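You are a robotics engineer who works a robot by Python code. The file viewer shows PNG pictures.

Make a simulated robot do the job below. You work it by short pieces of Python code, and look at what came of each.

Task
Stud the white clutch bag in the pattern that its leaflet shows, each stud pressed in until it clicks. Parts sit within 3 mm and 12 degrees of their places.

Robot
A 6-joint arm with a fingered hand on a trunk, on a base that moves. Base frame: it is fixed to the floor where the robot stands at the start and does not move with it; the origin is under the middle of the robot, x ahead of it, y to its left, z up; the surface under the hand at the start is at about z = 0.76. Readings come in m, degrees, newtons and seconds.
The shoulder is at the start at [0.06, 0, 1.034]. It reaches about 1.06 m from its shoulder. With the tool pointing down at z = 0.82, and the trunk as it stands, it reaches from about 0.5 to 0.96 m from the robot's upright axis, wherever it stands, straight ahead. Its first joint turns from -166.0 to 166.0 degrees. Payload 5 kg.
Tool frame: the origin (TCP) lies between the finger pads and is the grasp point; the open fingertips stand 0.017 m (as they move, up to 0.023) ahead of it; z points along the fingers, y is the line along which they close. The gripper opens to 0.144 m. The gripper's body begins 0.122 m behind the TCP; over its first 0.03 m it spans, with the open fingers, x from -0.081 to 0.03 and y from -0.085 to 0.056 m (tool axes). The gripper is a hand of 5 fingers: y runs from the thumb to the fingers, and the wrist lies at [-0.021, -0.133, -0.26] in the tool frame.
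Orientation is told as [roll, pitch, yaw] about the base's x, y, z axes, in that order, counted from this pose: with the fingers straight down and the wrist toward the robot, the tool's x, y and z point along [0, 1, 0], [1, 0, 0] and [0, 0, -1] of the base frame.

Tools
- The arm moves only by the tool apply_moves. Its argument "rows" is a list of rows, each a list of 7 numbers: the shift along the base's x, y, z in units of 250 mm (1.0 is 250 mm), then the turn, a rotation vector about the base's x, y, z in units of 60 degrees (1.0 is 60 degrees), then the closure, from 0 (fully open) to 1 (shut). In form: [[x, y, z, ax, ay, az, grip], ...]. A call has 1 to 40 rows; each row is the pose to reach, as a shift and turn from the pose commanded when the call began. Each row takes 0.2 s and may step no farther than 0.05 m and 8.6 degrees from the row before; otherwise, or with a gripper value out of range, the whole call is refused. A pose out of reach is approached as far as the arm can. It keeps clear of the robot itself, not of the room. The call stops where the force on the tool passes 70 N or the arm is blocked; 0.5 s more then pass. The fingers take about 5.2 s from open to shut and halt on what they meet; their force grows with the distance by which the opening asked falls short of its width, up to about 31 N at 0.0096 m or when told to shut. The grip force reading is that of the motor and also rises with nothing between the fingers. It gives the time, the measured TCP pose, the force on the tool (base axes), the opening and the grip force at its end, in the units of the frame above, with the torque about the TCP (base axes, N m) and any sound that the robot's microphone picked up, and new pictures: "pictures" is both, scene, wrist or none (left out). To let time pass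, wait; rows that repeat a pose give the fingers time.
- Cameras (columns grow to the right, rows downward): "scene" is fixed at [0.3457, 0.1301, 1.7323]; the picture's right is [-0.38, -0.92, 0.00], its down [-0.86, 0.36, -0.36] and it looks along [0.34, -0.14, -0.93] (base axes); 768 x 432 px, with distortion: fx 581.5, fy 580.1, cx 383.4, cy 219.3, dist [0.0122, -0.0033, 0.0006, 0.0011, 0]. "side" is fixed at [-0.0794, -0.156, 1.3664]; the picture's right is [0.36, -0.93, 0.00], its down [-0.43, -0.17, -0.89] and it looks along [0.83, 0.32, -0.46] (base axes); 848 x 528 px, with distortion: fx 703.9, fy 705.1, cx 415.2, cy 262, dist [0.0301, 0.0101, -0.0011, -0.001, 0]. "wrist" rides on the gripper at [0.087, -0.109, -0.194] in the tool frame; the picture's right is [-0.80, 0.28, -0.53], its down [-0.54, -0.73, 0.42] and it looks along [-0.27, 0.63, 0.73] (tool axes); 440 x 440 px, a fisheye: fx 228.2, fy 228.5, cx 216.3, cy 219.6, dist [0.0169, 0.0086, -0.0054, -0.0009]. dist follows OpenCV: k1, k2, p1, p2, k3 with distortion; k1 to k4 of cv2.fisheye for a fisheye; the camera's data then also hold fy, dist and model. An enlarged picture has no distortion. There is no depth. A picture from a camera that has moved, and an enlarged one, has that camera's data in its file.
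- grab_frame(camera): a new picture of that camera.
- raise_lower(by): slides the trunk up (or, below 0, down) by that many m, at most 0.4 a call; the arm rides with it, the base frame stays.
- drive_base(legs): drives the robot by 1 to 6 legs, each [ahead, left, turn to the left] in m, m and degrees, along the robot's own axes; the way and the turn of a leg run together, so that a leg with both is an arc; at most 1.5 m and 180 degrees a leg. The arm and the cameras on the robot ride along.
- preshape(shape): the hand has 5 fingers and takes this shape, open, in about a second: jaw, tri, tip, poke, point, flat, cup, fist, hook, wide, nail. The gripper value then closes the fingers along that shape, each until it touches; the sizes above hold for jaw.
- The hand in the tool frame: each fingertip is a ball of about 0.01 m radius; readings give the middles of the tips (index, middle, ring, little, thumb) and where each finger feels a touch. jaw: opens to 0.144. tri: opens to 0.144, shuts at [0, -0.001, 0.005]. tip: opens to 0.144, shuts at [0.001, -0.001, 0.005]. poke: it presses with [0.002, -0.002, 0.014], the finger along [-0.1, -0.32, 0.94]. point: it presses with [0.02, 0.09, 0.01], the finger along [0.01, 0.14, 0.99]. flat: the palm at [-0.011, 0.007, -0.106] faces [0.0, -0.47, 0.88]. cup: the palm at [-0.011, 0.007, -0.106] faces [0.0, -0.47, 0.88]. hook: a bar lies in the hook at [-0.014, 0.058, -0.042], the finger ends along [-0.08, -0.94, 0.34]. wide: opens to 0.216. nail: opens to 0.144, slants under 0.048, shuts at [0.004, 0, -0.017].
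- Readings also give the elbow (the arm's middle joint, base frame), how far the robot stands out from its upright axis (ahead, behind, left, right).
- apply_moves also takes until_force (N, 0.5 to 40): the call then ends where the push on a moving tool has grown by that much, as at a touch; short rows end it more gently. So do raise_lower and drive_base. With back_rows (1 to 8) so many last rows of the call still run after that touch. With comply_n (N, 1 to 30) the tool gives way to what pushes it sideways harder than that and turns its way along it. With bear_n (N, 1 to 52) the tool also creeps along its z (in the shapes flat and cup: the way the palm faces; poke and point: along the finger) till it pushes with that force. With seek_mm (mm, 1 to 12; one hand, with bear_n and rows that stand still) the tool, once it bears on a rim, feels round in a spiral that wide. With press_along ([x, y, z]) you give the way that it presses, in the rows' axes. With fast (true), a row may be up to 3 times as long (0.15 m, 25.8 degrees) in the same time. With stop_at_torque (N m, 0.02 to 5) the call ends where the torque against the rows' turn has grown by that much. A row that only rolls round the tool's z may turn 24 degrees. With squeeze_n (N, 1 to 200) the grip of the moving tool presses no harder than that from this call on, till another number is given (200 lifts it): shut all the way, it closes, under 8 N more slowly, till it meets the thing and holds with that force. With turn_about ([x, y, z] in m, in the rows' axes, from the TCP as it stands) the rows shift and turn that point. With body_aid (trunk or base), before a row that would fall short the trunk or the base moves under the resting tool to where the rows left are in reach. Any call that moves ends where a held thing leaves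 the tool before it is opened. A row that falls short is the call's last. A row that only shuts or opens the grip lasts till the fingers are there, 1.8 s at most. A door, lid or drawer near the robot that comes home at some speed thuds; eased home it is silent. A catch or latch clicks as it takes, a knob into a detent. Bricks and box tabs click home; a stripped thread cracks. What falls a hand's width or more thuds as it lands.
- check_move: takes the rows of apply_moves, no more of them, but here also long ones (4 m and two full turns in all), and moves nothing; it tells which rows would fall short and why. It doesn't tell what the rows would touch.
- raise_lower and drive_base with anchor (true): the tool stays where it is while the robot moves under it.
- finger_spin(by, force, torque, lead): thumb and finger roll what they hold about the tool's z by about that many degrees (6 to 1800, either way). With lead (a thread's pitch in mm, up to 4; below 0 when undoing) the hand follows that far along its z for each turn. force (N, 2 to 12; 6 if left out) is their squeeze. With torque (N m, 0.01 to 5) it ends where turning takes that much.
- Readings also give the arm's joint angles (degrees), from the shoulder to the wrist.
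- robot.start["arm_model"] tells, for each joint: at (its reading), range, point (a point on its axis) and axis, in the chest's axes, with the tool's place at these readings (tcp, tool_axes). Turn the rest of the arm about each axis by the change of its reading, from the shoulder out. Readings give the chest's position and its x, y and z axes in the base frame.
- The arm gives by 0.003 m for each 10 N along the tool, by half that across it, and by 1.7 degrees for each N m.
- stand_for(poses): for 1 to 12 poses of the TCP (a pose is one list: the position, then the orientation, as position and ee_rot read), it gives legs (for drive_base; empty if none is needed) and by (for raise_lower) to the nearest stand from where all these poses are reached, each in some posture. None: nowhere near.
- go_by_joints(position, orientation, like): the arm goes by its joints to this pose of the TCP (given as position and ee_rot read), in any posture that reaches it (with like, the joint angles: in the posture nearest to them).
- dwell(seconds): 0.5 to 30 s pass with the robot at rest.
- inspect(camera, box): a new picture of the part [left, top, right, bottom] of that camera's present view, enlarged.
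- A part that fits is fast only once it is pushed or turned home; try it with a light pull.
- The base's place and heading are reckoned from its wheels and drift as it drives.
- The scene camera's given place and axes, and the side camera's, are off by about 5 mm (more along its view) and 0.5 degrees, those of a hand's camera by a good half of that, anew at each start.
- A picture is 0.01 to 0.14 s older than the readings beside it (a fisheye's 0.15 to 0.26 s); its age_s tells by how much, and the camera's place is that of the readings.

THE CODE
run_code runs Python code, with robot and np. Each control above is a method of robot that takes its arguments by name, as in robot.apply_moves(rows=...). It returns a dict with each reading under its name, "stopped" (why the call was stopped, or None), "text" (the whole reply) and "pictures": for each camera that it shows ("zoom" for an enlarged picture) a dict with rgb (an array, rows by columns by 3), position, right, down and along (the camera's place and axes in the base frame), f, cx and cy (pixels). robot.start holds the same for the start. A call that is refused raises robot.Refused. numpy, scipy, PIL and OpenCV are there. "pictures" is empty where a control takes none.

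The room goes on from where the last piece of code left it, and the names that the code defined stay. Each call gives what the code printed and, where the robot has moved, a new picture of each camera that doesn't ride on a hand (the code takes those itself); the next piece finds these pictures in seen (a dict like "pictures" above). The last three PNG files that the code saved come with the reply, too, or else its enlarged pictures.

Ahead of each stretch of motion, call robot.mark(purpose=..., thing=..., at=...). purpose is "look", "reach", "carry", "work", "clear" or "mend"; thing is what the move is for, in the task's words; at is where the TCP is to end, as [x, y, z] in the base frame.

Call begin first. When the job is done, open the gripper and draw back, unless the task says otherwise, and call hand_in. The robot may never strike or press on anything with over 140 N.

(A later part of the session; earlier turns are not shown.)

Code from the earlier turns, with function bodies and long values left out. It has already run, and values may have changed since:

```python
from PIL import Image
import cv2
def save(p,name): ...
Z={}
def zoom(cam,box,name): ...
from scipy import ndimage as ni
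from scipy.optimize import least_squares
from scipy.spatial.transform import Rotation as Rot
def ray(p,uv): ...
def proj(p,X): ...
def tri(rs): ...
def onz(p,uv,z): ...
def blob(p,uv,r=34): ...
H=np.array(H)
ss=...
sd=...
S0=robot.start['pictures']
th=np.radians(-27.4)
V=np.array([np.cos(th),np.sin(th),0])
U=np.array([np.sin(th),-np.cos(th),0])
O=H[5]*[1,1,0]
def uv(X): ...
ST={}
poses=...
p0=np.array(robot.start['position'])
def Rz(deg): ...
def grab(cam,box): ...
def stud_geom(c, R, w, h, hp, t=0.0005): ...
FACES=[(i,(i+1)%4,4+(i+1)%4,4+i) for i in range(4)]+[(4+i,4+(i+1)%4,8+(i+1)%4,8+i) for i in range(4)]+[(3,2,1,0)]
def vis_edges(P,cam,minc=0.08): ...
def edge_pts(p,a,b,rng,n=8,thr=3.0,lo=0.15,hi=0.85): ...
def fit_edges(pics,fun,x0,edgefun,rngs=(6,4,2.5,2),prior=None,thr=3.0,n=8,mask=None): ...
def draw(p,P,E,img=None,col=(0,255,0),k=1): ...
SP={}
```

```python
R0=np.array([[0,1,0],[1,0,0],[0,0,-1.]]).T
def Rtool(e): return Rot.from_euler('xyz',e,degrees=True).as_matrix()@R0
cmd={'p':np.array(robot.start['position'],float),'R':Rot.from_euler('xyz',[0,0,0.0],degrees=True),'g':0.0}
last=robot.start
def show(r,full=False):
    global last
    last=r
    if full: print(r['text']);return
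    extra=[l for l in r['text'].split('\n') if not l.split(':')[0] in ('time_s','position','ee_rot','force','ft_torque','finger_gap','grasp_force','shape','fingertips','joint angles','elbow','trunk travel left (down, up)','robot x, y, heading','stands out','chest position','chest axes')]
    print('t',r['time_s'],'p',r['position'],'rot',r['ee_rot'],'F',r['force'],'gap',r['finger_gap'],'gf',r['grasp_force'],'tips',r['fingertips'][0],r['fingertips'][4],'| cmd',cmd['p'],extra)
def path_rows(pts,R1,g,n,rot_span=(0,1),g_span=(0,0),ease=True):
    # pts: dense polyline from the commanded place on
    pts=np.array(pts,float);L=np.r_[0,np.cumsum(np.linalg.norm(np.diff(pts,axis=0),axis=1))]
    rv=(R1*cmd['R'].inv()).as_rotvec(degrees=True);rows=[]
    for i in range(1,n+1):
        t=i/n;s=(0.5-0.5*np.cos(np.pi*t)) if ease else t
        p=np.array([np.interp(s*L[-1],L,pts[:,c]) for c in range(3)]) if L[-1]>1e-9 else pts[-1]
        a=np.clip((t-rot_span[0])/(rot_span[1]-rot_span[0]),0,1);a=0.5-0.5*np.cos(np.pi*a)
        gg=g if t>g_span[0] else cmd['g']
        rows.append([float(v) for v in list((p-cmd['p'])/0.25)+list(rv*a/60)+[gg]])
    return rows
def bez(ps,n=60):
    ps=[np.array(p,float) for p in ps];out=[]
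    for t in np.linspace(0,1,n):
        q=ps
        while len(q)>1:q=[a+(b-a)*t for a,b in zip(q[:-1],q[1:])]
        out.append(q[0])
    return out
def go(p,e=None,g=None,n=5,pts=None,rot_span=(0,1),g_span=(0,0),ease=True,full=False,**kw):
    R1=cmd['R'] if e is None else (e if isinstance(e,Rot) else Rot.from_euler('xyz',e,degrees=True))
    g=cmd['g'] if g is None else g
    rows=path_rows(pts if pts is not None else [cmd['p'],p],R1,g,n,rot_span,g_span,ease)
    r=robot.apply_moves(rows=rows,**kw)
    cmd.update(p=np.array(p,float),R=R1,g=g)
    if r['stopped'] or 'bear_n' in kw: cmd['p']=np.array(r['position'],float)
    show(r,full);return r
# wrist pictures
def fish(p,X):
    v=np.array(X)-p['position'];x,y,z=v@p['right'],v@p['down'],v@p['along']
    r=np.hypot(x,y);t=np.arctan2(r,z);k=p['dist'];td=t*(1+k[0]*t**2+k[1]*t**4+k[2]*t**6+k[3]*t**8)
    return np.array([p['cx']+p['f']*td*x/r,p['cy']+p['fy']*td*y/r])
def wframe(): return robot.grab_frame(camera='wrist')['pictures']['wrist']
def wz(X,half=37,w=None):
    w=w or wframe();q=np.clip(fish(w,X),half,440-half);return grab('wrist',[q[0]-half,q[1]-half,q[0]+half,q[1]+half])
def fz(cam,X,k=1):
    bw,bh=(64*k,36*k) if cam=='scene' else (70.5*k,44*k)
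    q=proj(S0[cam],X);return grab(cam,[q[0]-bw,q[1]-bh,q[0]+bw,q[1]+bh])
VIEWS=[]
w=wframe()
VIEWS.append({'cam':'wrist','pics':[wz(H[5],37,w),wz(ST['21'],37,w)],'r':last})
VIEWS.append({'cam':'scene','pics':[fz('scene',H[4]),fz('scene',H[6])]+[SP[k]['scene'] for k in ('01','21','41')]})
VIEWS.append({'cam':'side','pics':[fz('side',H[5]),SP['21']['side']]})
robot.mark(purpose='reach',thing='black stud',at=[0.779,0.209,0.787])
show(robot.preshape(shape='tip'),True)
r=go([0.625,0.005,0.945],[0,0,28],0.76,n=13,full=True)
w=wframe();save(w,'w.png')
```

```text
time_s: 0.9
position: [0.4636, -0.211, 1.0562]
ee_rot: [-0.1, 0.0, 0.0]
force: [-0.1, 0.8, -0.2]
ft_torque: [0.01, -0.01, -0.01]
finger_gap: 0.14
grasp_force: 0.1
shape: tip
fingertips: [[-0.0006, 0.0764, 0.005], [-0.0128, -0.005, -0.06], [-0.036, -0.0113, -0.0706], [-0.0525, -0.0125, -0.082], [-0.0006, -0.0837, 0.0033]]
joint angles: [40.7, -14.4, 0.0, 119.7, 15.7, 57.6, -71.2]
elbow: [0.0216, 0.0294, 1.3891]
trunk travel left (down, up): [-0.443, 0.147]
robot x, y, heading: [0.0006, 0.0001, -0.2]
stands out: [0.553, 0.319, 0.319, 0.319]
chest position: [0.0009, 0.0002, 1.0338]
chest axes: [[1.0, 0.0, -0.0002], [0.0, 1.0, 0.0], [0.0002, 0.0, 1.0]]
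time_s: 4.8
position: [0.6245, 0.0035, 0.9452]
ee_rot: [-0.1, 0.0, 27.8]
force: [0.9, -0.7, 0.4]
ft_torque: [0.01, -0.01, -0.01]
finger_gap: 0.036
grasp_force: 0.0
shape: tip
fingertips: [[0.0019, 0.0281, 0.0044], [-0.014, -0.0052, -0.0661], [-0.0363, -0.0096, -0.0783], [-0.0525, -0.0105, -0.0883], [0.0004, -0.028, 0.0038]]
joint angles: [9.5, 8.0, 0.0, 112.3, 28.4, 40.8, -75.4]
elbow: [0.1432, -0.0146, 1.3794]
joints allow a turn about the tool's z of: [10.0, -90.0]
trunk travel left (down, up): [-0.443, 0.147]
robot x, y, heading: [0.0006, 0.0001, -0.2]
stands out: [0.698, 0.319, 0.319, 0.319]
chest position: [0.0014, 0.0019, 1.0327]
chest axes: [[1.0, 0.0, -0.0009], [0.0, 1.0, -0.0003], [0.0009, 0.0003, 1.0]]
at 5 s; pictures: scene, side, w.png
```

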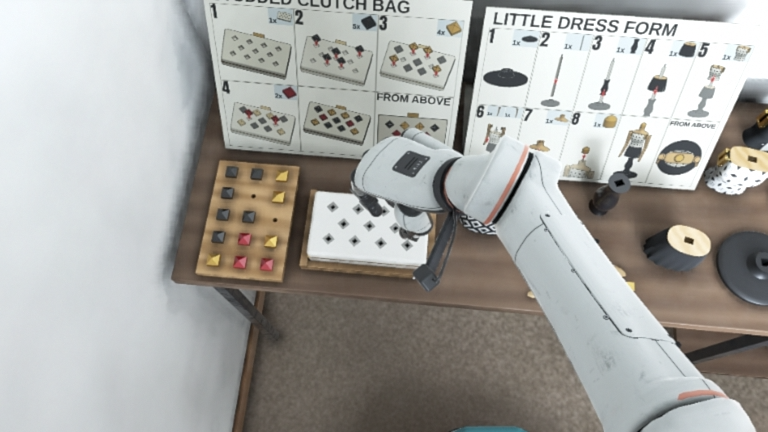

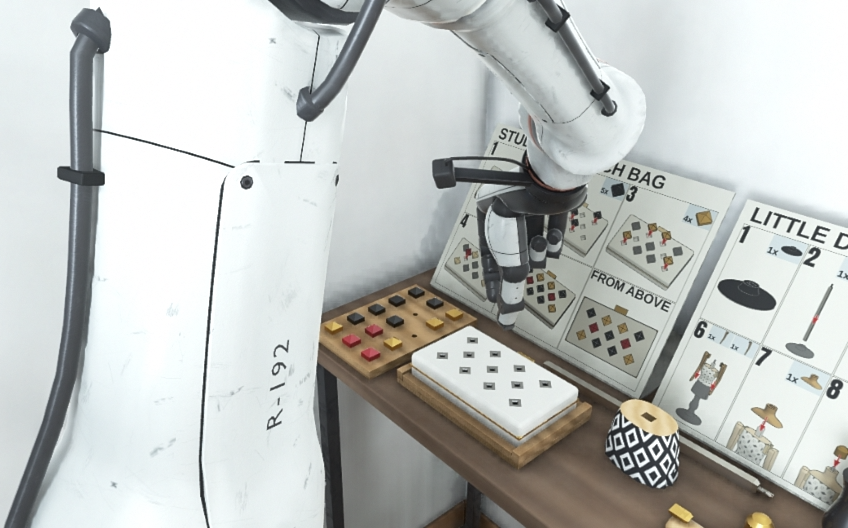

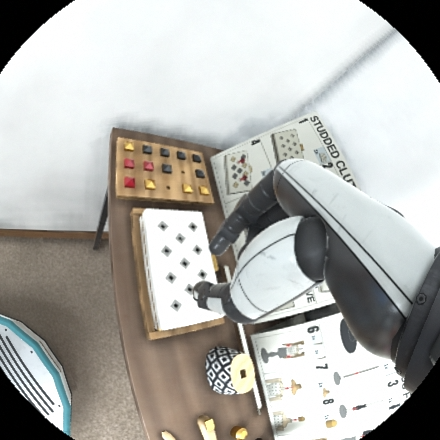

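```python
w=wframe()
pics=[wz(H[4],37,w),wz(H[6],37,w),wz(ST['31'],37,w),wz(ST['01'],37,w)]
VIEWS.append({'cam':'wrist','pics':pics,'r':last})
Image.fromarray(np.vstack([np.hstack([p['rgb'] for p in pics[:2]]),np.hstack([p['rgb'] for p in pics[2:]])])).save('w.png')
tcp=np.array(last['position'])
a=fz('scene',tcp+[0,0,0.02]);b=fz('side',tcp+[0,0,0.02]);save(a,'a.png');save(b,'b.png')
HV=[{'scene':a,'side':b,'wrist':wz(tcp,45,w),'r':last}]
AM=robot.start['arm_model']
def fk(q,chest=np.array([0.001,0.0002,1.0338]),allp=False):
    R=np.eye(3);t=np.zeros(3);ps=[]
    for i in range(7):
        ax=np.array(AM['axis'][i]);pt=np.array(AM['point'][i]);ps.append(R@pt+t+chest)
        if np.linalg.norm(ax)<0.5: continue
        Ri=Rot.from_rotvec(ax/np.linalg.norm(ax)*np.radians(q[i]-AM['at'][i])).as_matrix()
        t=t+R@(pt-Ri@pt);R=R@Ri
    out=(R@np.array(AM['tcp'])+t+chest,R@np.array(AM['tool_axes']).T)
    return out+(np.array(ps),) if allp else out
def ik(p,e,q0):
    Rt=Rtool(e)
    def f(x):
        pp,RR=fk(np.insert(x,2,0));return np.r_[(pp-p),0.3*Rot.from_matrix(RR@Rt.T).as_rotvec()]
    s=least_squares(f,np.delete(q0,2),method='lm')
    return np.insert(s.x,2,0),np.linalg.norm(s.fun),np.linalg.svd(s.jac*57.3)[1][-1]
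print(fk(last['joint angles'])[0],last['position'])
q0=np.array(last['joint angles'])
def trace(seq,q0,n=5):
    q=q0
    for (a,ea),(b,eb) in zip(seq[:-1],seq[1:]):
        sm=9
        for t in np.linspace(0,1,n+1)[1:]:
            q,er,s=ik(np.array(a)*(1-t)+np.array(b)*t,np.array(ea)*(1-t)+np.array(eb)*t,q);sm=min(sm,s)
        print(np.round(b,3),eb,np.round(q,0),round(er,4),round(s,3),round(sm,3))
cur=(tcp,[0,0,28])
for p in poses: trace([cur,(p[:3],p[3:])],q0)
for i in (0,3,7,10):
    for y in (17.6,107,-72):
        trace([cur,(H[i]+[0,0,0.05],[0,0,y])],q0,8)
```

```text
[0.6246 0.004  0.9455] [0.6245, 0.0035, 0.9452]
[0.837 0.23  0.785] [0, 0, 62.6] [ -8.  66.   0.  42.  20.  63. -90.] 0.0 0.051 0.051
[0.799 0.25  0.785] [0, 0, 62.6] [-10.  58.   0.  58.  26.  55. -91.] 0.0 0.07 0.07
[0.726 0.289 0.785] [0, 0, 62.6] [-14.  47.   0.  78.  35.  44. -93.] 0.0 0.077 0.075
[0.855 0.17  0.785] [0, 0, -27.4] [-18.  56.   0.  61. -52.  49.  57.] 0.0 0.069 0.045
[0.833 0.13  0.785] [0, 0, -27.4] [-15.  50.   0.  72. -54.  43.  61.] 0.0 0.072 0.043
[0.683 0.207 0.785] [0, 0, -27.4] [-27.  34.   0. 100. -67.  42.  88.] 0.0 0.076 0.034
[0.731 0.069 0.82 ] [0, 0, 17.6] [ -1.  31.   0. 100.  32.  19. -54.] 0.0 0.039 0.039
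[ 0.67  -0.048  0.82 ] [0, 0, 17.6] [ 13.  24.   0. 110.  50.  25. -85.] 0.0 0.048 0.048
[0.679 0.096 0.82 ] [0, 0, 17.6] [ -4.  24.   0. 111.  39.  14. -56.] 0.0 0.028 0.028
[ 0.618 -0.021  0.82 ] [0, 0, 17.6] [ 11.  17.   0. 121.  59.  21. -92.] 0.0 0.04 0.04
[0.731 0.069 0.857] [0, 0, 17.6] [ -1.  27.   0.  99.  24.  23. -48.] 0.0 0.049 0.049
[0.731 0.069 0.857] [0, 0, 107] [   4.   59.    0.   45.   -2.  111. -151.] 0.0 0.055 0.055
[0.731 0.069 0.857] [0, 0, -72] [-17.  40.   0.  78. -63.  79.  85.] 0.0 0.092 0.047
[ 0.67  -0.048  0.856] [0, 0, 17.6] [ 13.  21.   0. 109.  41.  28. -77.] 0.0 0.055 0.055
[ 0.67  -0.048  0.856] [0, 0, 107] [  14.   50.    0.   62.   -4.  109. -162.] 0.0 0.078 0.078
[ 0.67  -0.048  0.856] [0, 0, -72] [ -7.  28.   0.  99. -64.  65.  89.] 0.0 0.105 0.044
[0.679 0.096 0.857] [0, 0, 17.6] [ -4.  20.   0. 110.  27.  18. -46.] 0.0 0.038 0.038
[0.679 0.096 0.857] [0, 0, 107] [   2.   47.    0.   66.    5.   99. -149.] 0.0 0.084 0.084
[0.679 0.096 0.857] [0, 0, -72] [-21.  34.   0.  88. -63.  78.  91.] 0.0 0.101 0.045
[ 0.618 -0.021  0.857] [0, 0, 17.6] [ 11.  13.   0. 120.  46.  24. -80.] 0.0 0.047 0.047
[ 0.618 -0.021  0.857] [0, 0, 107] [  13.   40.    0.   79.    1.  100. -161.] 0.0 0.098 0.094
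[ 0.618 -0.021  0.857] [0, 0, -72] [-11.  21.   0. 108. -64.  65.  95.] 0.0 0.111 0.042
at 5 s; pictures: w.png, a.png, b.png
```

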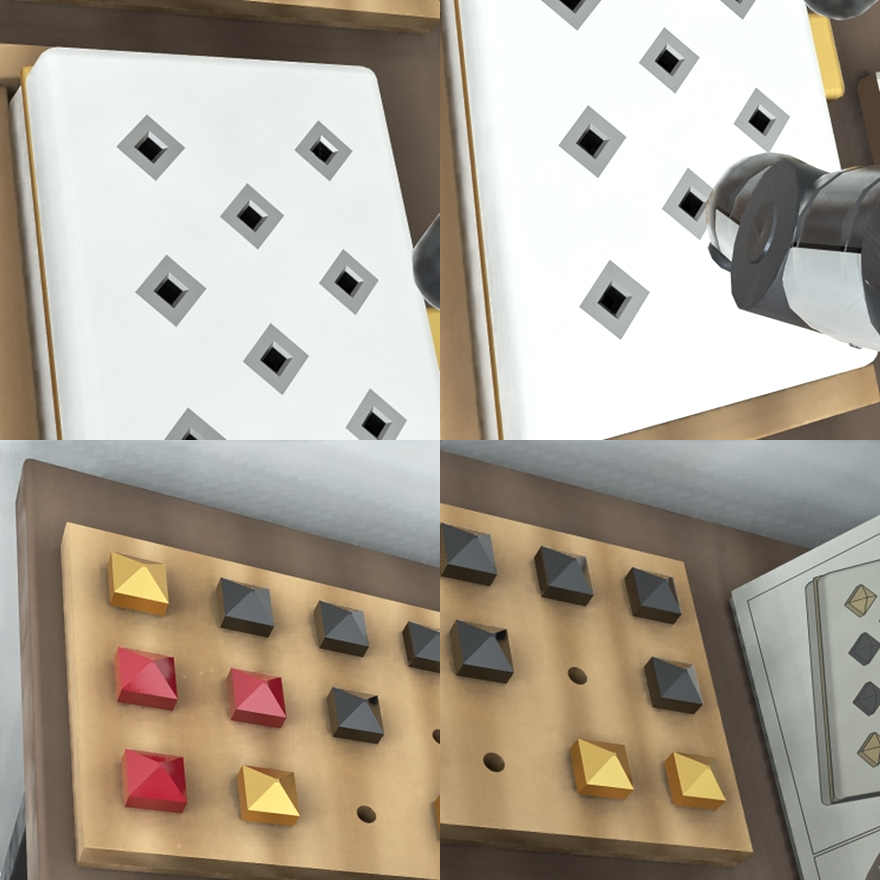

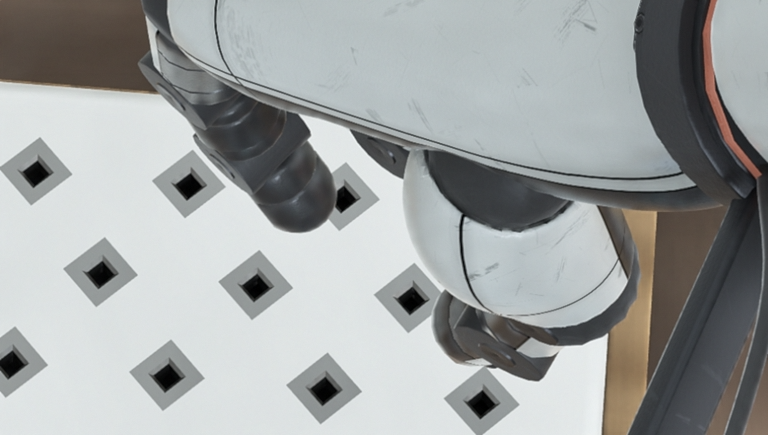

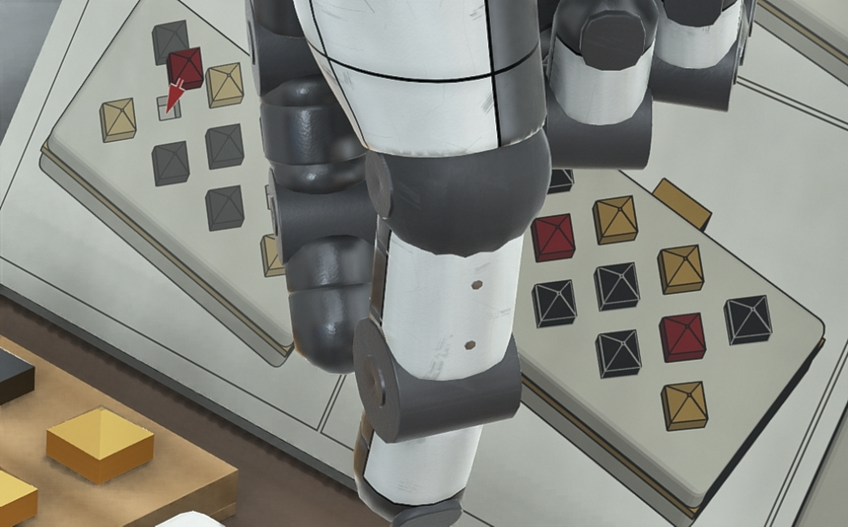

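```python
HUV=np.array([(-1.5,1),(-.5,1),(.5,1),(1.5,1),(-1,0),(0,0),(1,0),(-1.5,-1),(-.5,-1),(.5,-1),(1.5,-1)])
M={'bag':np.array([0.6747,0.0238,0.8067,-27.4,0.044,0.029]),'tray':np.array([0.7784,0.2087,0.773,-27.4,0.046,0.042]),'scene':np.zeros(6),'side':np.zeros(6),'wrist':np.zeros(6)}
SW,SH,SPY,GS=0.020,0.0075,0.00725,0.0145
def hole(i,M_=None):
    b=(M_ or M)['bag'];return b[:3]+Rz(b[3])@np.array([HUV[i,1]*b[5],-HUV[i,0]*b[4],0])
def tray(k,M_=None):
    b=(M_ or M)['tray'];return b[:3]+Rz(b[3])@np.array([(2-int(k[0]))*b[5],(1-int(k[1]))*b[4],0])
def cor(p,cam,M_=None):
    x=(M_ or M)[cam];A=np.array([p['right'],p['down'],p['along']]).T
    u,_,vt=np.linalg.svd(A);A=u@vt
    A2=A@Rot.from_rotvec(x[3:]).as_matrix();q=dict(p)
    q.update(position=p['position']+A@x[:3],right=A2[:,0],down=A2[:,1],along=A2[:,2]);return q
def sq(c,yaw,s): return np.array([[1,1,0],[-1,1,0],[-1,-1,0],[1,-1,0]])*s/2@Rz(yaw).T+c
SQE=[(0,1),(1,2),(2,3),(0,3)]
def feat(f,c):
    if isinstance(f,int): return sq(c,M['bag'][3]+45,GS),(lambda P,cam:SQE)
    return stud_geom(c,Rz(M['tray'][3]),SW,SH,SPY),(lambda P,cam:vis_edges(P,cam,0.15))
def fpos(f,M_=None): return hole(f,M_) if isinstance(f,int) else tray(f,M_)
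def prep(p):
    if 'sm' not in p: p['sm']=ni.gaussian_filter(p['rgb'].astype(float),(0.8,0.8,0))
def gshift(p,segs,R=30):
    gx=np.gradient(p['sm'],axis=1);gy=np.gradient(p['sm'],axis=0)
    gx=np.pad(gx,((R+2,R+2),(R+2,R+2),(0,0)));gy=np.pad(gy,((R+2,R+2),(R+2,R+2),(0,0)))
    acc=np.zeros((2*R+1,2*R+1));hh,ww=p['rgb'].shape[:2]
    for a,b in segs:
        d=(b-a)/(np.linalg.norm(b-a)+1e-9)
        for t in np.linspace(.15,.85,5):
            u,v=np.round(a+(b-a)*t).astype(int)
            if 0<=u<ww and 0<=v<hh:
                g=-d[1]*gx[v+2:v+2*R+3,u+2:u+2*R+3]+d[0]*gy[v+2:v+2*R+3,u+2:u+2*R+3]
                acc+=np.minimum(np.linalg.norm(g,axis=2),15)
    acc=ni.gaussian_filter(acc,1);v,u=np.unravel_index(acc.argmax(),acc.shape);return np.array([u-R,v-R])
intray=set(ST);empty=set(range(11))
def observe(view,R=30,dbg=None):
    view['obs']=[];ims=[]
    for p0 in view['pics']:
        prep(p0);p=cor(p0,view['cam']);hh,ww=p['rgb'].shape[:2];img=p['rgb'].copy()
        for group in (sorted(empty),sorted(intray)):
            fs=[];segs=[]
            for f in group:
                P,ef=feat(f,fpos(f));q=proj(p,P)
                if (q.min(0)>-10).all() and (q.max(0)<[ww+10,hh+10]).all():
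                    fs.append(f);segs+=[(q[i],q[j]) for i,j in ef(P,p['position'])]
            if not fs or (len(fs)<2 and R>12): continue
            sh=gshift(p,segs,R)
            for f in fs:
                c=fpos(f);c=onz(p,proj(p,c)+sh,c[2]);P,ef=feat(f,c);q=proj(p,P)
                if not((q.min(0)>4).all() and (q.max(0)<[ww-4,hh-4]).all()): continue
                try: x,m,ob=fit_edges([p],lambda x:feat(f,np.r_[x,c[2]])[0],c[:2],ef,rngs=(4,2.5))
                except Exception as ex: continue
                n=sum(len(o[3]) for o in ob)/(8*len(ef(P,p['position'])))
                if m<0.7 and n>(0.9 if isinstance(f,int) else 0.6):
                    c=np.r_[x,c[2]];view['obs'].append(({k:v for k,v in p0.items() if k not in('rgb','sm')},f,proj(p,c),m))
                    P=feat(f,c)[0];draw(p,P,ef(P,p['position']),img)
        ims.append(img)
    print(view['cam'],[(o[1],round(float(o[3]),2)) for o in view['obs']])
    return ims
def BA(sig_t=0.0003,sig_r=0.04):
    keys=list(M);W=[v for v in VIEWS if v['cam']=='wrist']
    def unpack(x): return {k:x[6*i:6*i+6] for i,k in enumerate(keys)}
    def res(x,rep=False):
        m=unpack(x);r=[];iw=0
        for v in VIEWS:
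            mm=dict(m)
            if v['cam']=='wrist':
                d=x[30+6*iw:36+6*iw];iw+=1;mm['wrist']=m['wrist']+d;r.append(np.r_[d[:3]/sig_t,np.degrees(d[3:])/sig_r])
            e=[];cache={}
            for p0,f,q,_ in v['obs']:
                key=(p0['cx'],p0['cy'])
                if key not in cache: cache[key]=cor(p0,v['cam'],mm)
                e.append(proj(cache[key],fpos(f,m))-q)
            if e: r.append(np.ravel(e)/0.4)
            for p0,X,q in v.get('hand',[]): r.append((proj(cor(p0,v['cam'],mm),X)-q)/3)
            if rep and e: print(v['cam'],len(e),'rms px',np.sqrt(np.mean(np.square(e))).round(2),(d[:3]*1000).round(2) if v['cam']=='wrist' else '',np.degrees(d[3:]).round(2) if v['cam']=='wrist' else '')
        for c,s in (('scene',1),('side',1),('wrist',0.6)):
            r.append(np.r_[m[c][:3]/(np.array([.004,.004,.007])*s),np.degrees(m[c][3:])/(0.4*s)])
        return np.concatenate(r)
    x0=np.r_[np.concatenate([M[k] for k in keys]),np.zeros(6*len(W))]
    s=least_squares(res,x0,loss='soft_l1',f_scale=2,x_scale='jac');res(s.x,True)
    M.update(unpack(s.x));sd_=np.sqrt(np.diag(np.linalg.inv(s.jac.T@s.jac)))
    for i,k in enumerate(keys): print(k,np.array2string(M[k],precision=5),'+-',sd_[6*i:6*i+6])
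for v in VIEWS: ims=observe(v)
Image.fromarray(np.vstack([np.hstack(ims[:2]),np.hstack(ims[2:])])).save('w.png')
BA()
```

```text
wrist [(0, 0.63), (1, 0.63), (2, 0.62), (3, 0.7), (5, 0.62), (7, 0.62), (8, 0.68), (10, 0.63), (0, 0.29), (4, 0.25), (7, 0.3), ('00', 0.25), ('01', 0.24), ('02', 0.34), ('10', 0.25), ('12', 0.42), ('20', 0.23), ('21', 0.23), ('30', 0.19), ('31', 0.23), ('32', 0.3), ('40', 0.34), ('41', 0.21), ('42', 0.3)]
scene [('00', 0.23), ('01', 0.21), ('02', 0.23), ('10', 0.24), ('12', 0.29), ('10', 0.25), ('12', 0.26), ('20', 0.25), ('21', 0.25), ('30', 0.25), ('31', 0.26), ('32', 0.25), ('30', 0.25), ('31', 0.27), ('32', 0.25), ('40', 0.25), ('41', 0.26), ('42', 0.25)]
side [(1, 0.64), (8, 0.59), ('00', 0.24), ('01', 0.24), ('02', 0.22), ('10', 0.23), ('12', 0.16), ('20', 0.23), ('21', 0.13), ('30', 0.2), ('31', 0.25), ('32', 0.22), ('41', 0.15)]
wrist [(6, 0.23), ('20', 0.24), ('21', 0.26), ('30', 0.24), ('31', 0.26), ('32', 0.24), ('40', 0.14), ('41', 0.26), ('42', 0.21), ('00', 0.24), ('01', 0.25), ('02', 0.25), ('10', 0.24), ('12', 0.17)]
wrist 24 rms px 0.18 [0.02 0.09 0.06] [-0.01  0.    0.  ]
scene 18 rms px 0.14  
side 13 rms px 0.18  
wrist 14 rms px 0.1 [-0.   -0.11 -0.05] [ 0.01 -0.01  0.  ]
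bag [  0.6808    0.02032   0.80627 -27.67423   0.04422   0.02905] +- [0.0029 0.002  0.0038 0.187  0.0002 0.0001]
tray [  0.7905    0.20678   0.77039 -27.74037   0.04621   0.04222] +- [0.0034 0.0023 0.004  0.1773 0.0002 0.0002]
scene [-0.00098  0.0006   0.0029   0.00316 -0.00156  0.00299] +- [0.0024 0.0028 0.0029 0.0023 0.0026 0.0029]
side [ 0.00249 -0.0003   0.00431  0.00232  0.00751 -0.00608] +- [0.0019 0.0024 0.0024 0.0009 0.0028 0.0017]
wrist [ 0.00143 -0.00114  0.00293 -0.00333 -0.00494  0.00141] +- [0.0017 0.0017 0.0029 0.002  0.0018 0.0023]
at 5 s; pictures: w.png
```

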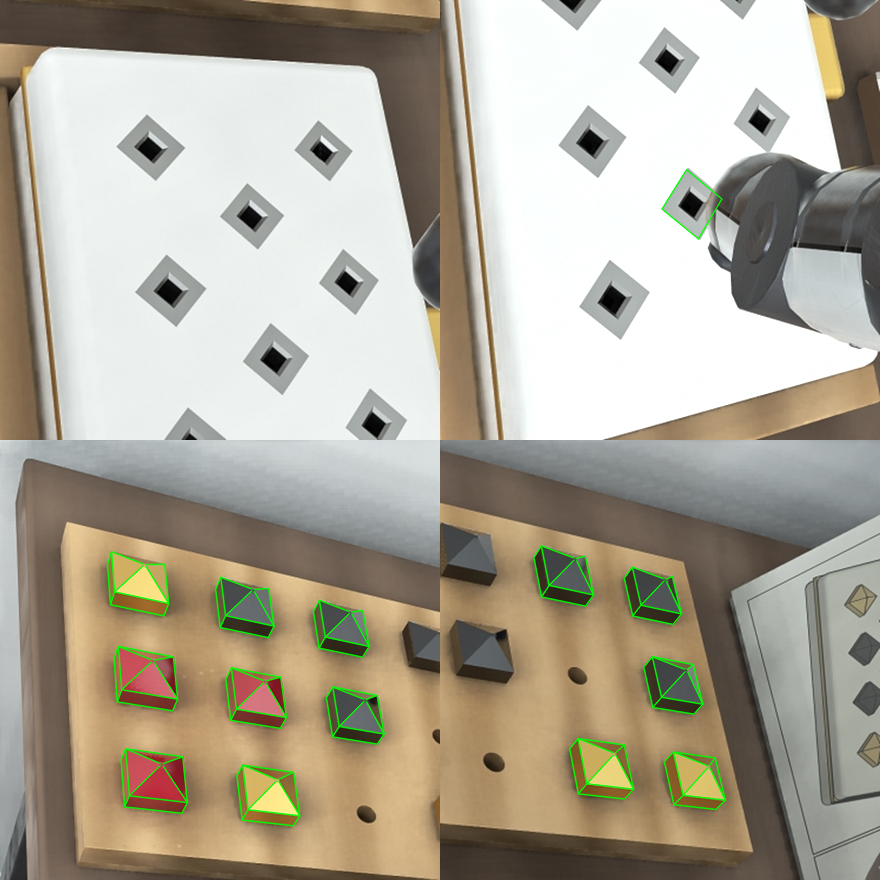

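```python
p=cor(VIEWS[3]['pics'][0],'wrist')
for i in (0,4,7,8):
    c=hole(i)
    for s0 in (0.015,0.0085):
        x,m,ob=fit_edges([p],lambda x:sq(np.r_[x[:2],c[2]],x[2],x[3]),[c[0],c[1],17.3,s0],lambda P,c:SQE,rngs=(3,2),thr=2);print(i,(x[:2]-c[:2])*1000,x[2],x[3]*1000,m)
GS=0.0150
for v in VIEWS: ims=observe(v,12)
BA()
def tips(r): return np.array(r['fingertips'])@Rtool(r['ee_rot']).T+r['position']
def tipimg(hv,rad=0.010):
    ims=[]
    for cam in ('scene','side','wrist'):
        p=cor(hv[cam],cam);im=p['rgb'].copy()
        for X in tips(hv['r'])[[0,4]]:
            o=X-p['position'];o/=np.linalg.norm(o);a=np.cross(o,[0,1,0]);a/=np.linalg.norm(a);b=np.cross(o,a)
            for t in np.linspace(0,6.28,40):
                q=proj(p,X+rad*(a*np.cos(t)+b*np.sin(t)));cv2.circle(im,(int(round(q[0])),int(round(q[1]))),1,(0,255,0),-1)
        Image.fromarray(im).save('t_'+cam+'.png')
tipimg(HV[0])
```

```text
0 [ 0.4216 -0.2143] 17.26587844737654 15.139984997524024 0.1224384429896011
0 [ 0.58   -0.1709] 17.011642189320497 7.514805164950502 0.13213211605918698
4 [ 0.3596 -0.1165] 17.312190918971766 15.132109669988438 0.10569841896578505
4 [ 0.4681 -0.1071] 17.337865067031885 7.568111239525096 0.09399755838271771
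7 [ 0.3171 -0.0936] 17.214795099382265 15.178229178860075 0.1081157101019648
7 [ 0.4186 -0.0534] 17.41860690468867 7.607438898559726 0.02537492434696957
8 [ 0.3039 -0.0633] 17.23058701063397 15.131550011888681 0.0766099020545577
8 [ 0.4058 -0.0061] 17.425550726261843 7.583887733588008 0.012392754740838487
wrist [(0, 0.04), (1, 0.24), (2, 0.12), (3, 0.22), (4, 0.23), (5, 0.23), (6, 0.17), (7, 0.24), (8, 0.25), (9, 0.23), (10, 0.18), (0, 0.03), (4, 0.01), (7, 0.01), ('00', 0.24), ('01', 0.22), ('02', 0.4), ('10', 0.26), ('12', 0.44), ('20', 0.21), ('21', 0.25), ('30', 0.22), ('31', 0.25), ('32', 0.3), ('40', 0.31), ('41', 0.26), ('42', 0.26)]
scene [(0, 0.25), (1, 0.23), (2, 0.25), (4, 0.23), (5, 0.25), (6, 0.23), (7, 0.23), (8, 0.25), (9, 0.23), (1, 0.23), (2, 0.21), (3, 0.25), (4, 0.14), (5, 0.23), (6, 0.23), (8, 0.25), (9, 0.21), (10, 0.2), ('00', 0.24), ('01', 0.25), ('02', 0.24), ('10', 0.24), ('12', 0.26), ('10', 0.26), ('12', 0.25), ('20', 0.27), ('21', 0.27), ('30', 0.25), ('31', 0.26), ('32', 0.22), ('30', 0.26), ('31', 0.24), ('32', 0.25), ('40', 0.25), ('41', 0.24), ('42', 0.23)]
side [(0, 0.3), (1, 0.37), (2, 0.43), (3, 0.45), (4, 0.26), (5, 0.3), (6, 0.47), (7, 0.27), (8, 0.26), (9, 0.47), (10, 0.39), (7, 0.25), ('00', 0.22), ('01', 0.03), ('02', 0.25), ('10', 0.24), ('12', 0.26), ('20', 0.2), ('21', 0.22), ('30', 0.25), ('31', 0.25), ('32', 0.2), ('41', 0.22)]
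wrist [(0, 0.23), (1, 0.25), (4, 0.25), (5, 0.27), (7, 0.24), (8, 0.25), (2, 0.25), (5, 0.25), (6, 0.2), (9, 0.25), (10, 0.25), ('20', 0.24), ('21', 0.23), ('30', 0.24), ('31', 0.24), ('32', 0.25), ('40', 0.24), ('41', 0.26), ('42', 0.24), ('00', 0.23), ('01', 0.25), ('02', 0.24), ('10', 0.25), ('12', 0.22), ('21', 0.25)]
wrist 27 rms px 0.11 [0.03 0.05 0.03] [-0.03  0.01 -0.02]
scene 36 rms px 0.12  
side 23 rms px 0.07  
wrist 25 rms px 0.16 [-0.02 -0.07 -0.02] [ 0.02 -0.01  0.02]
bag [  0.67993   0.02072   0.80777 -27.73786   0.04416   0.0291 ] +- [0.0027 0.0019 0.0036 0.1726 0.0002 0.0001]
tray [  0.78948   0.20706   0.77182 -27.7373    0.04618   0.04218] +- [0.0031 0.0022 0.0037 0.1736 0.0002 0.0002]
scene [-0.00144  0.00165  0.00215  0.00374 -0.00125  0.00306] +- [0.0019 0.0024 0.0026 0.0017 0.002  0.0028]
side [ 0.00247 -0.00037  0.00415  0.00295  0.00701 -0.00602] +- [0.0018 0.0023 0.0021 0.0006 0.0027 0.0016]
wrist [ 0.00107 -0.00099  0.00176 -0.00233 -0.0047   0.0019 ] +- [0.0017 0.0016 0.0028 0.0018 0.0016 0.0023]
at 5 s; pictures: t_scene.png, t_side.png, t_wrist.png
```

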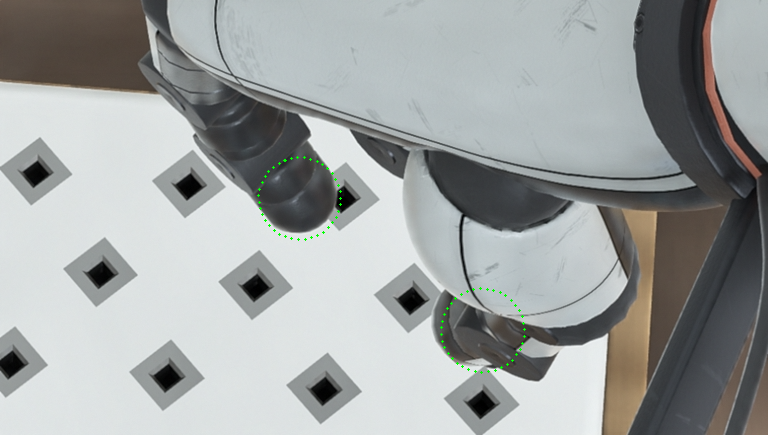

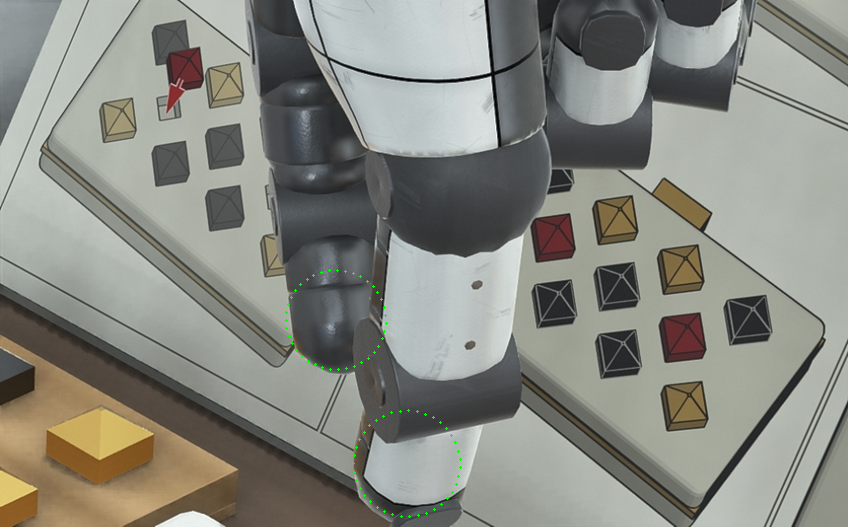

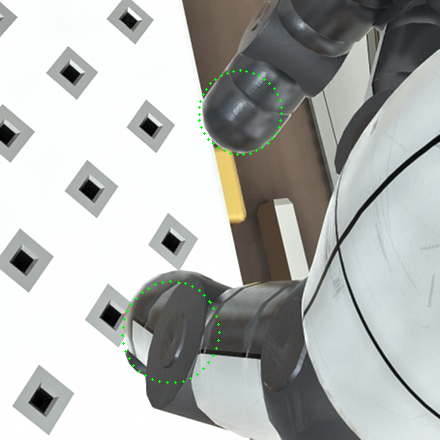

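```python
def ballfit(p0,cam,X,a0,a1,rad=0.009):
    prep(p0);p=cor(p0,cam);z0=X.copy()
    o=X-p['position'];o/=np.linalg.norm(o);a=p['right']-o*(o@p['right']);a/=np.linalg.norm(a);b=np.cross(o,a)
    ts=np.radians(np.linspace(a0,a1,14))
    fun=lambda x:z0+x[0]*a+x[1]*b+x[2]*(np.outer(np.cos(ts),a)+np.outer(np.sin(ts),b))
    x,m,ob=fit_edges([p],fun,[0,0,rad],lambda P,c:[(i,i+1) for i in range(13)],rngs=(6,4,2),n=2,prior=lambda x:np.array([(x[2]-rad)/0.0003]))
    print(cam,x*1000,m);return proj(p,z0+x[0]*a+x[1]*b)
X=tips(HV[0]['r'])[0]
for cam,vi,(a0,a1) in (('scene',1,(-10,150)),('side',2,(80,180)),('wrist',3,(40,200))):
    q=ballfit(HV[0][cam],cam,X,a0,a1);VIEWS[vi]['hand']=[({k:v for k,v in HV[0][cam].items() if k not in('rgb','sm')},X,q)]
BA()
for k in ('00','01','02','12','42'):
    trace([cur,(tray(k)+[0,0,0.015],[0,0,62.3]),(tray(k)+[0,0,0.09],[0,0,62.3])],q0)
for i in (0,3,7,10): trace([cur,(hole(i)+[0,0,0.015],[0,0,107.3])],q0)
q,_,_=ik(hole(0)+[0,0,0.015],[0,0,107.3],np.array([4,59,0,45,-2,111,-151.]));print([uv(a) for a in fk(q,allp=True)[2]])
for n,q_,z in [('wall floor',(266,296),0),('wall floor',(245,430),0),('table FL',(173,277),0.76),('table BL',(214,84),0.76),('leafBL',(224,149),0.76),('leafBR',(451,166),0.76)]:
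    print(n,uv(onz(cor(S0['scene'],'scene'),q_,z)))
print(uv(tray('00')),uv(tray('40')))
```

```text
scene [-0.5159 -1.3097  9.7126] 0.2442951728349503
side [ 1.2077  0.7447 10.08  ] 0.2826847548359045
wrist [0.1222 0.0327 9.2198] 0.29096046611702203
wrist 27 rms px 0.11 [0.02 0.08 0.08] [-0.04  0.01 -0.02]
scene 36 rms px 0.12  
side 23 rms px 0.07  
wrist 25 rms px 0.16 [-0.01 -0.1  -0.08] [ 0.03 -0.02  0.02]
bag [  0.67777   0.02112   0.81014 -27.73781   0.04401   0.029  ] +- [0.0009 0.0004 0.0011 0.1139 0.0001 0.0001]
tray [  0.78697   0.20683   0.7743  -27.73731   0.04602   0.04204] +- [0.0011 0.0007 0.0012 0.1169 0.0001 0.0001]
scene [-0.00115  0.00291  0.0024   0.00383 -0.00116  0.00305] +- [0.0016 0.0016 0.0016 0.0017 0.0017 0.0019]
side [ 0.00156 -0.00116  0.00447  0.00294  0.00711 -0.00609] +- [0.0015 0.0008 0.0016 0.0006 0.0017 0.0012]
wrist [ 0.00057 -0.00121 -0.00013 -0.00247 -0.00456  0.00183] +- [0.0006 0.0006 0.001  0.0014 0.0011 0.0016]
[0.883 0.208 0.789] [0, 0, 62.3] [ -6.  83.   0.  12.  11.  77. -87.] 0.011 0.0 0.0
[0.883 0.208 0.864] [0, 0, 62.3] [ -6.  77.   0.  12.   8.  82. -85.] 0.0146 0.0 0.0
[0.861 0.168 0.789] [0, 0, 62.3] [ -3.  73.   0.  30.  16.  73. -93.] 0.0 0.032 0.032
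[0.861 0.168 0.864] [0, 0, 62.3] [ -3.  71.   0.  24.  11.  81. -90.] 0.0 0.021 0.021
[0.84  0.127 0.789] [0, 0, 62.3] [  0.  65.   0.  45.  20.  68. -99.] 0.0 0.055 0.055
[0.84  0.127 0.864] [0, 0, 62.3] [  0.  60.   0.  42.  16.  75. -96.] 0.0 0.051 0.051
[0.803 0.147 0.789] [0, 0, 62.3] [  -2.   56.    0.   61.   26.   60. -101.] 0.0 0.075 0.075
[0.803 0.147 0.864] [0, 0, 62.3] [ -2.  51.   0.  59.  21.  67. -97.] 0.0 0.073 0.073
[0.691 0.205 0.789] [0, 0, 62.3] [  -7.   39.    0.   91.   40.   45. -105.] 0.0 0.082 0.079
[0.691 0.205 0.864] [0, 0, 62.3] [ -7.  33.   0.  89.  32.  51. -98.] 0.0 0.092 0.084
[0.734 0.066 0.825] [0, 0, 107.3] [   4.   62.    0.   44.   -1.  108. -152.] 0.0 0.054 0.054
[ 0.673 -0.051  0.825] [0, 0, 107.3] [  14.   52.    0.   62.   -3.  106. -163.] 0.0 0.077 0.077
[0.683 0.093 0.825] [0, 0, 107.3] [   2.   50.    0.   66.    6.   96. -150.] 0.0 0.083 0.083
[ 0.621 -0.024  0.825] [0, 0, 107.3] [  13.   43.    0.   79.    2.   97. -161.] 0.0 0.098 0.098
[array([ 0.3034, -0.5342,  0.8624]), array([ 0.3035, -0.5342,  1.0341]), array([ 0.2667, -0.4479,  1.0836]), array([ 0.1736, -0.2297,  1.1645]), array([ 0.1198, -0.1036,  1.1647]), array([0.0149, 0.1423, 1.0853]), array([-0.015 ,  0.1126,  1.0295])]
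wall floor [-0.3393  0.0565  0.    ]
wall floor [-0.3376 -0.3278  0.    ]
table FL [-0.3307 -0.0992  0.76  ]
table BL [-0.335   0.2957  0.76  ]
leafBL [-0.2887  0.1543  0.76  ]
leafBR [0.1384 0.1537 0.76  ]
[-0.2597  0.0998  0.7743] [-0.2607 -0.0684  0.7743]
at 5 s; pictures: none, as the robot has not moved
```

```python
YP=M['tray'][3]+90; YB=M['bag'][3]+135
PINCH=np.array([0.001,0.001,0.0152])   # underside middle of a gripped stud, tool frame
def grasp_pos(k): return tray(k)-Rtool([0,0,YP])@PINCH
g=grasp_pos('21');hv=g+[0,0,0.03]
robot.mark(purpose='reach',thing='black stud',at=list(map(float,g)))
r=go(hv,[0,0,YP],0.815,n=12,pts=bez([cmd['p'],hv+[0,0,0.11],hv]),rot_span=(0,0.85),full=True)
def look(feats,fixed=True):
    w=wframe();pics=[wz(X,37,w) for X in feats]
    v={'cam':'wrist','pics':pics,'r':last};VIEWS.append(v);ims=observe(v,12)
    Image.fromarray(np.hstack(ims)).save('w.png')
    if fixed:
        tcp=np.array(last['position'])-[0,0,0.01]
        HV.append({'scene':fz('scene',tcp),'side':fz('side',tcp),'wrist':wz(tcp,37,w),'r':last})
        save(HV[-1]['scene'],'a.png');save(HV[-1]['side'],'b.png')
look([tray('21'),tray('41')])
BA()
```

```text
time_s: 7.7
position: [0.7883, 0.2055, 0.8197]
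ee_rot: [-0.2, 0.1, 62.2]
force: [1.1, 0.5, -0.1]
ft_torque: [0.0, -0.02, 0.0]
finger_gap: 0.0311
grasp_force: 0.0
shape: tip
fingertips: [[0.0092, 0.0216, 0.0046], [-0.0206, -0.0063, -0.0669], [-0.0363, -0.0096, -0.0783], [-0.0509, -0.0125, -0.0873], [0.0004, -0.0246, 0.0045]]
joint angles: [-6.5, 51.2, 0.0, 64.7, 25.8, 57.2, -94.6]
elbow: [0.3604, 0.0307, 1.2246]
joints allow a turn about the tool's z of: [30.0, -30.0]
trunk travel left (down, up): [-0.443, 0.147]
robot x, y, heading: [0.0006, 0.0001, -0.2]
stands out: [0.881, 0.319, 0.319, 0.319]
chest position: [0.0018, 0.001, 1.0348]
chest axes: [[1.0, 0.0001, -0.0018], [-0.0001, 1.0, -0.0008], [0.0018, 0.0008, 1.0]]
wrist [('21', 0.24), ('41', 0.23)]
wrist 27 rms px 0.11 [0.07 0.02 0.15] [-0.03  0.02 -0.02]
scene 36 rms px 0.12  
side 23 rms px 0.07  
wrist 25 rms px 0.16 [-0.28 -0.08 -0.18] [ 0.03 -0.05  0.03]
wrist 2 rms px 0.09 [0.21 0.05 0.03] [-0.    0.02 -0.01]
bag [  0.67711   0.02105   0.81075 -27.61844   0.04398   0.02899] +- [0.0008 0.0004 0.001  0.0947 0.0001 0.0001]
tray [  0.78579   0.20682   0.77496 -27.62343   0.04598   0.04201] +- [0.0009 0.0006 0.0011 0.0987 0.0001 0.0001]
scene [-0.00073  0.00315  0.00231  0.0038  -0.00131  0.00104] +- [0.0015 0.0016 0.0012 0.0016 0.0016 0.0015]
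side [ 0.00293 -0.00125  0.00412  0.00289  0.00539 -0.00708] +- [0.0013 0.0008 0.0012 0.0006 0.0015 0.001 ]
wrist [ 0.00101 -0.00088 -0.00069 -0.00156 -0.00502  0.00011] +- [0.0005 0.0005 0.0009 0.0013 0.0011 0.0014]
at 8 s; pictures: scene, side, w.png, a.png, b.png
```

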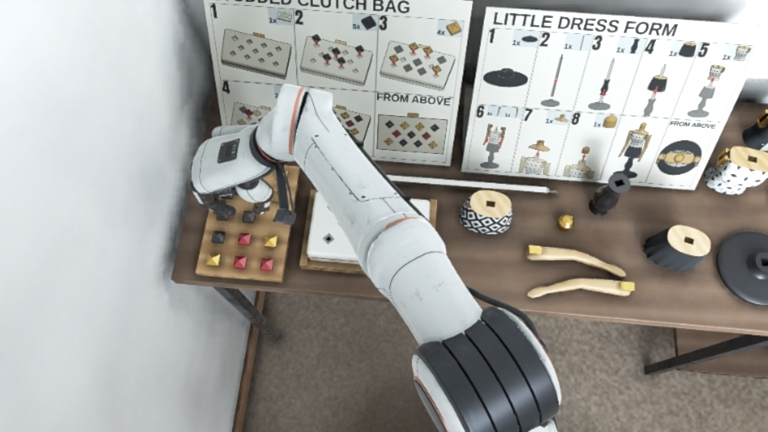

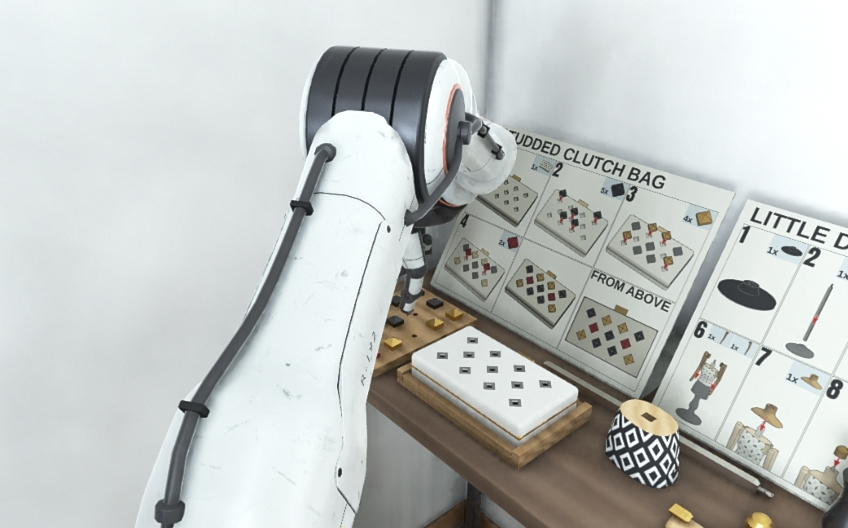

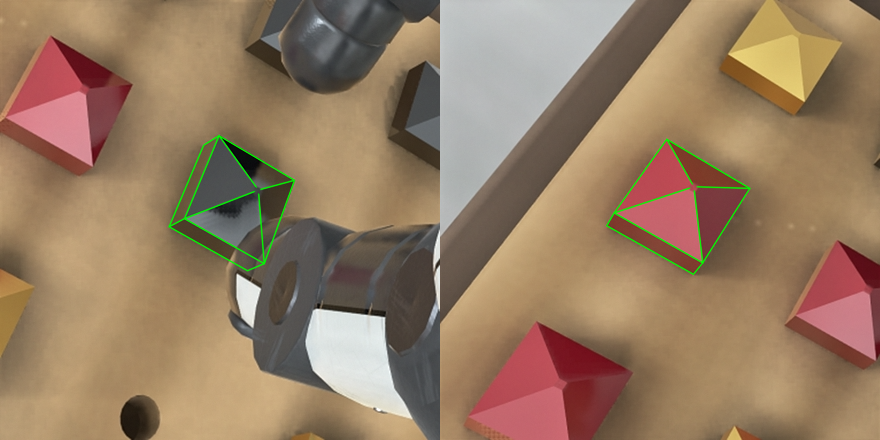

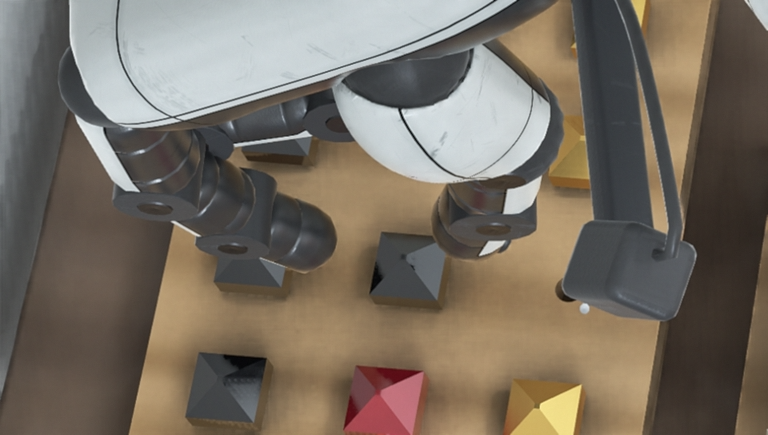

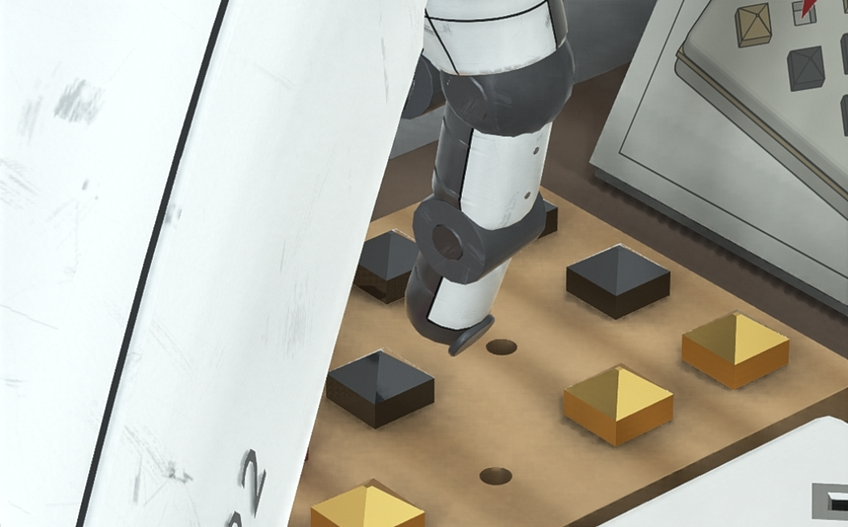

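```python
r=robot.grab_frame(camera='wrist');print(r['text'])
tcp=np.array(last['position'])
save(wz(tcp+Rtool(last['ee_rot'])@[0,0.03,-0.04],75),'w.png')
save(fz('scene',tcp+[0,0,0.07],1.5),'a.png')
tipimg(HV[-1])
save(wz(tcp+Rtool(last['ee_rot'])@[0,0.03,-0.04],65),'w.png')
save(fz('scene',tcp+[0,0,0.07],1.5),'a.png')
```

```text
taken
at 8 s; pictures: t_wrist.png, w.png, a.png
```

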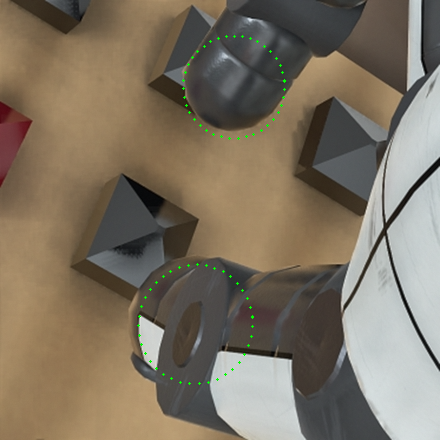

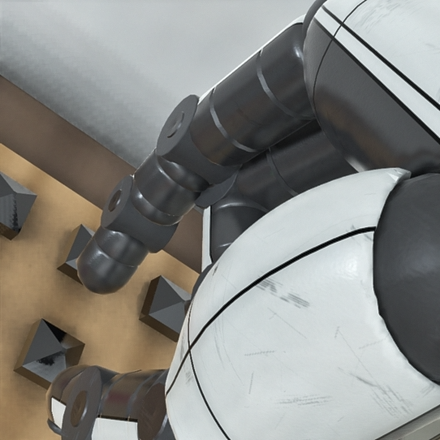

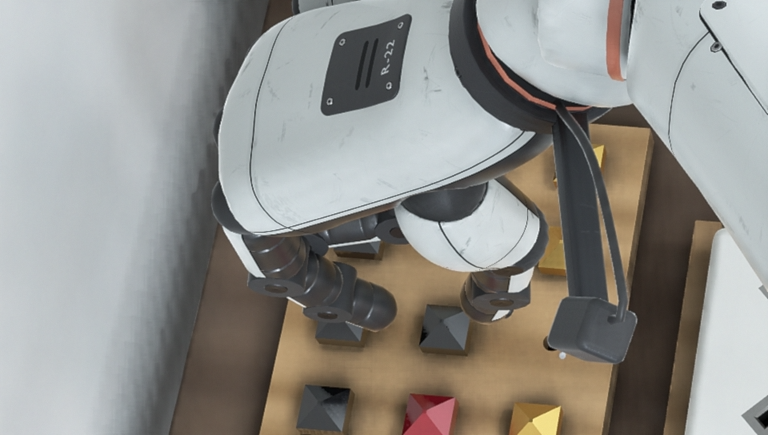

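```python
YP=M['tray'][3]+90-8
PINCH=np.array([0.004,-0.0003,0.0152])
err=np.array(last['position'])-cmd['p'];print(err)
g=grasp_pos('21')-err*[1,1,0]-[0,0,0.002]
r=go(g,[0,0,YP],n=10,pts=bez([cmd['p'],g+[0,0,0.026],g+[0,0,0.02],g]),rot_span=(0,0.45),until_force=2.5,full=True)
def snap(name='',side=True):
    tcp=np.array(last['position'])-[0,0,0.01];w=wframe()
    hv={'scene':fz('scene',tcp),'side':fz('side',tcp),'wrist':wz(tcp,37,w),'r':last};HV.append(hv)
    im=np.hstack([hv['wrist']['rgb'][:434],hv['scene']['rgb'][:434,170:600],hv['side']['rgb'][46:480,200:650]])
    Image.fromarray(im).save('s%s.png'%name);return hv
snap();print(grasp_pos('21'))
```

```text
[0.0009 0.     0.0002]
time_s: 10.1
position: [0.7873, 0.2056, 0.7922]
ee_rot: [0.1, 0.1, 54.3]
force: [-0.1, 0.5, 0.1]
ft_torque: [0.01, -0.03, -0.01]
finger_gap: 0.0339
grasp_force: 0.0
shape: tip
fingertips: [[0.0089, 0.0238, 0.006], [-0.0206, -0.0063, -0.0669], [-0.0372, -0.0102, -0.078], [-0.0524, -0.0119, -0.0872], [0.0001, -0.0249, 0.0034]]
joint angles: [-7.1, 50.6, 0.0, 70.0, 30.3, 47.3, -88.0]
elbow: [0.3565, 0.0351, 1.2291]
joints allow a turn about the tool's z of: [30.0, -40.0]
trunk travel left (down, up): [-0.443, 0.147]
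robot x, y, heading: [0.0006, 0.0001, -0.2]
stands out: [0.879, 0.319, 0.319, 0.319]
chest position: [0.0017, 0.001, 1.0348]
chest axes: [[1.0, 0.0, -0.0018], [0.0, 1.0, -0.0008], [0.0018, 0.0008, 1.0]]
stopped in row 10: the force on the tool changed by as much as was asked; the commanded pose now lies on the row's line, as far along as the tool got
[0.7892 0.2047 0.7902]
at 12 s; pictures: scene, side, s.png
```

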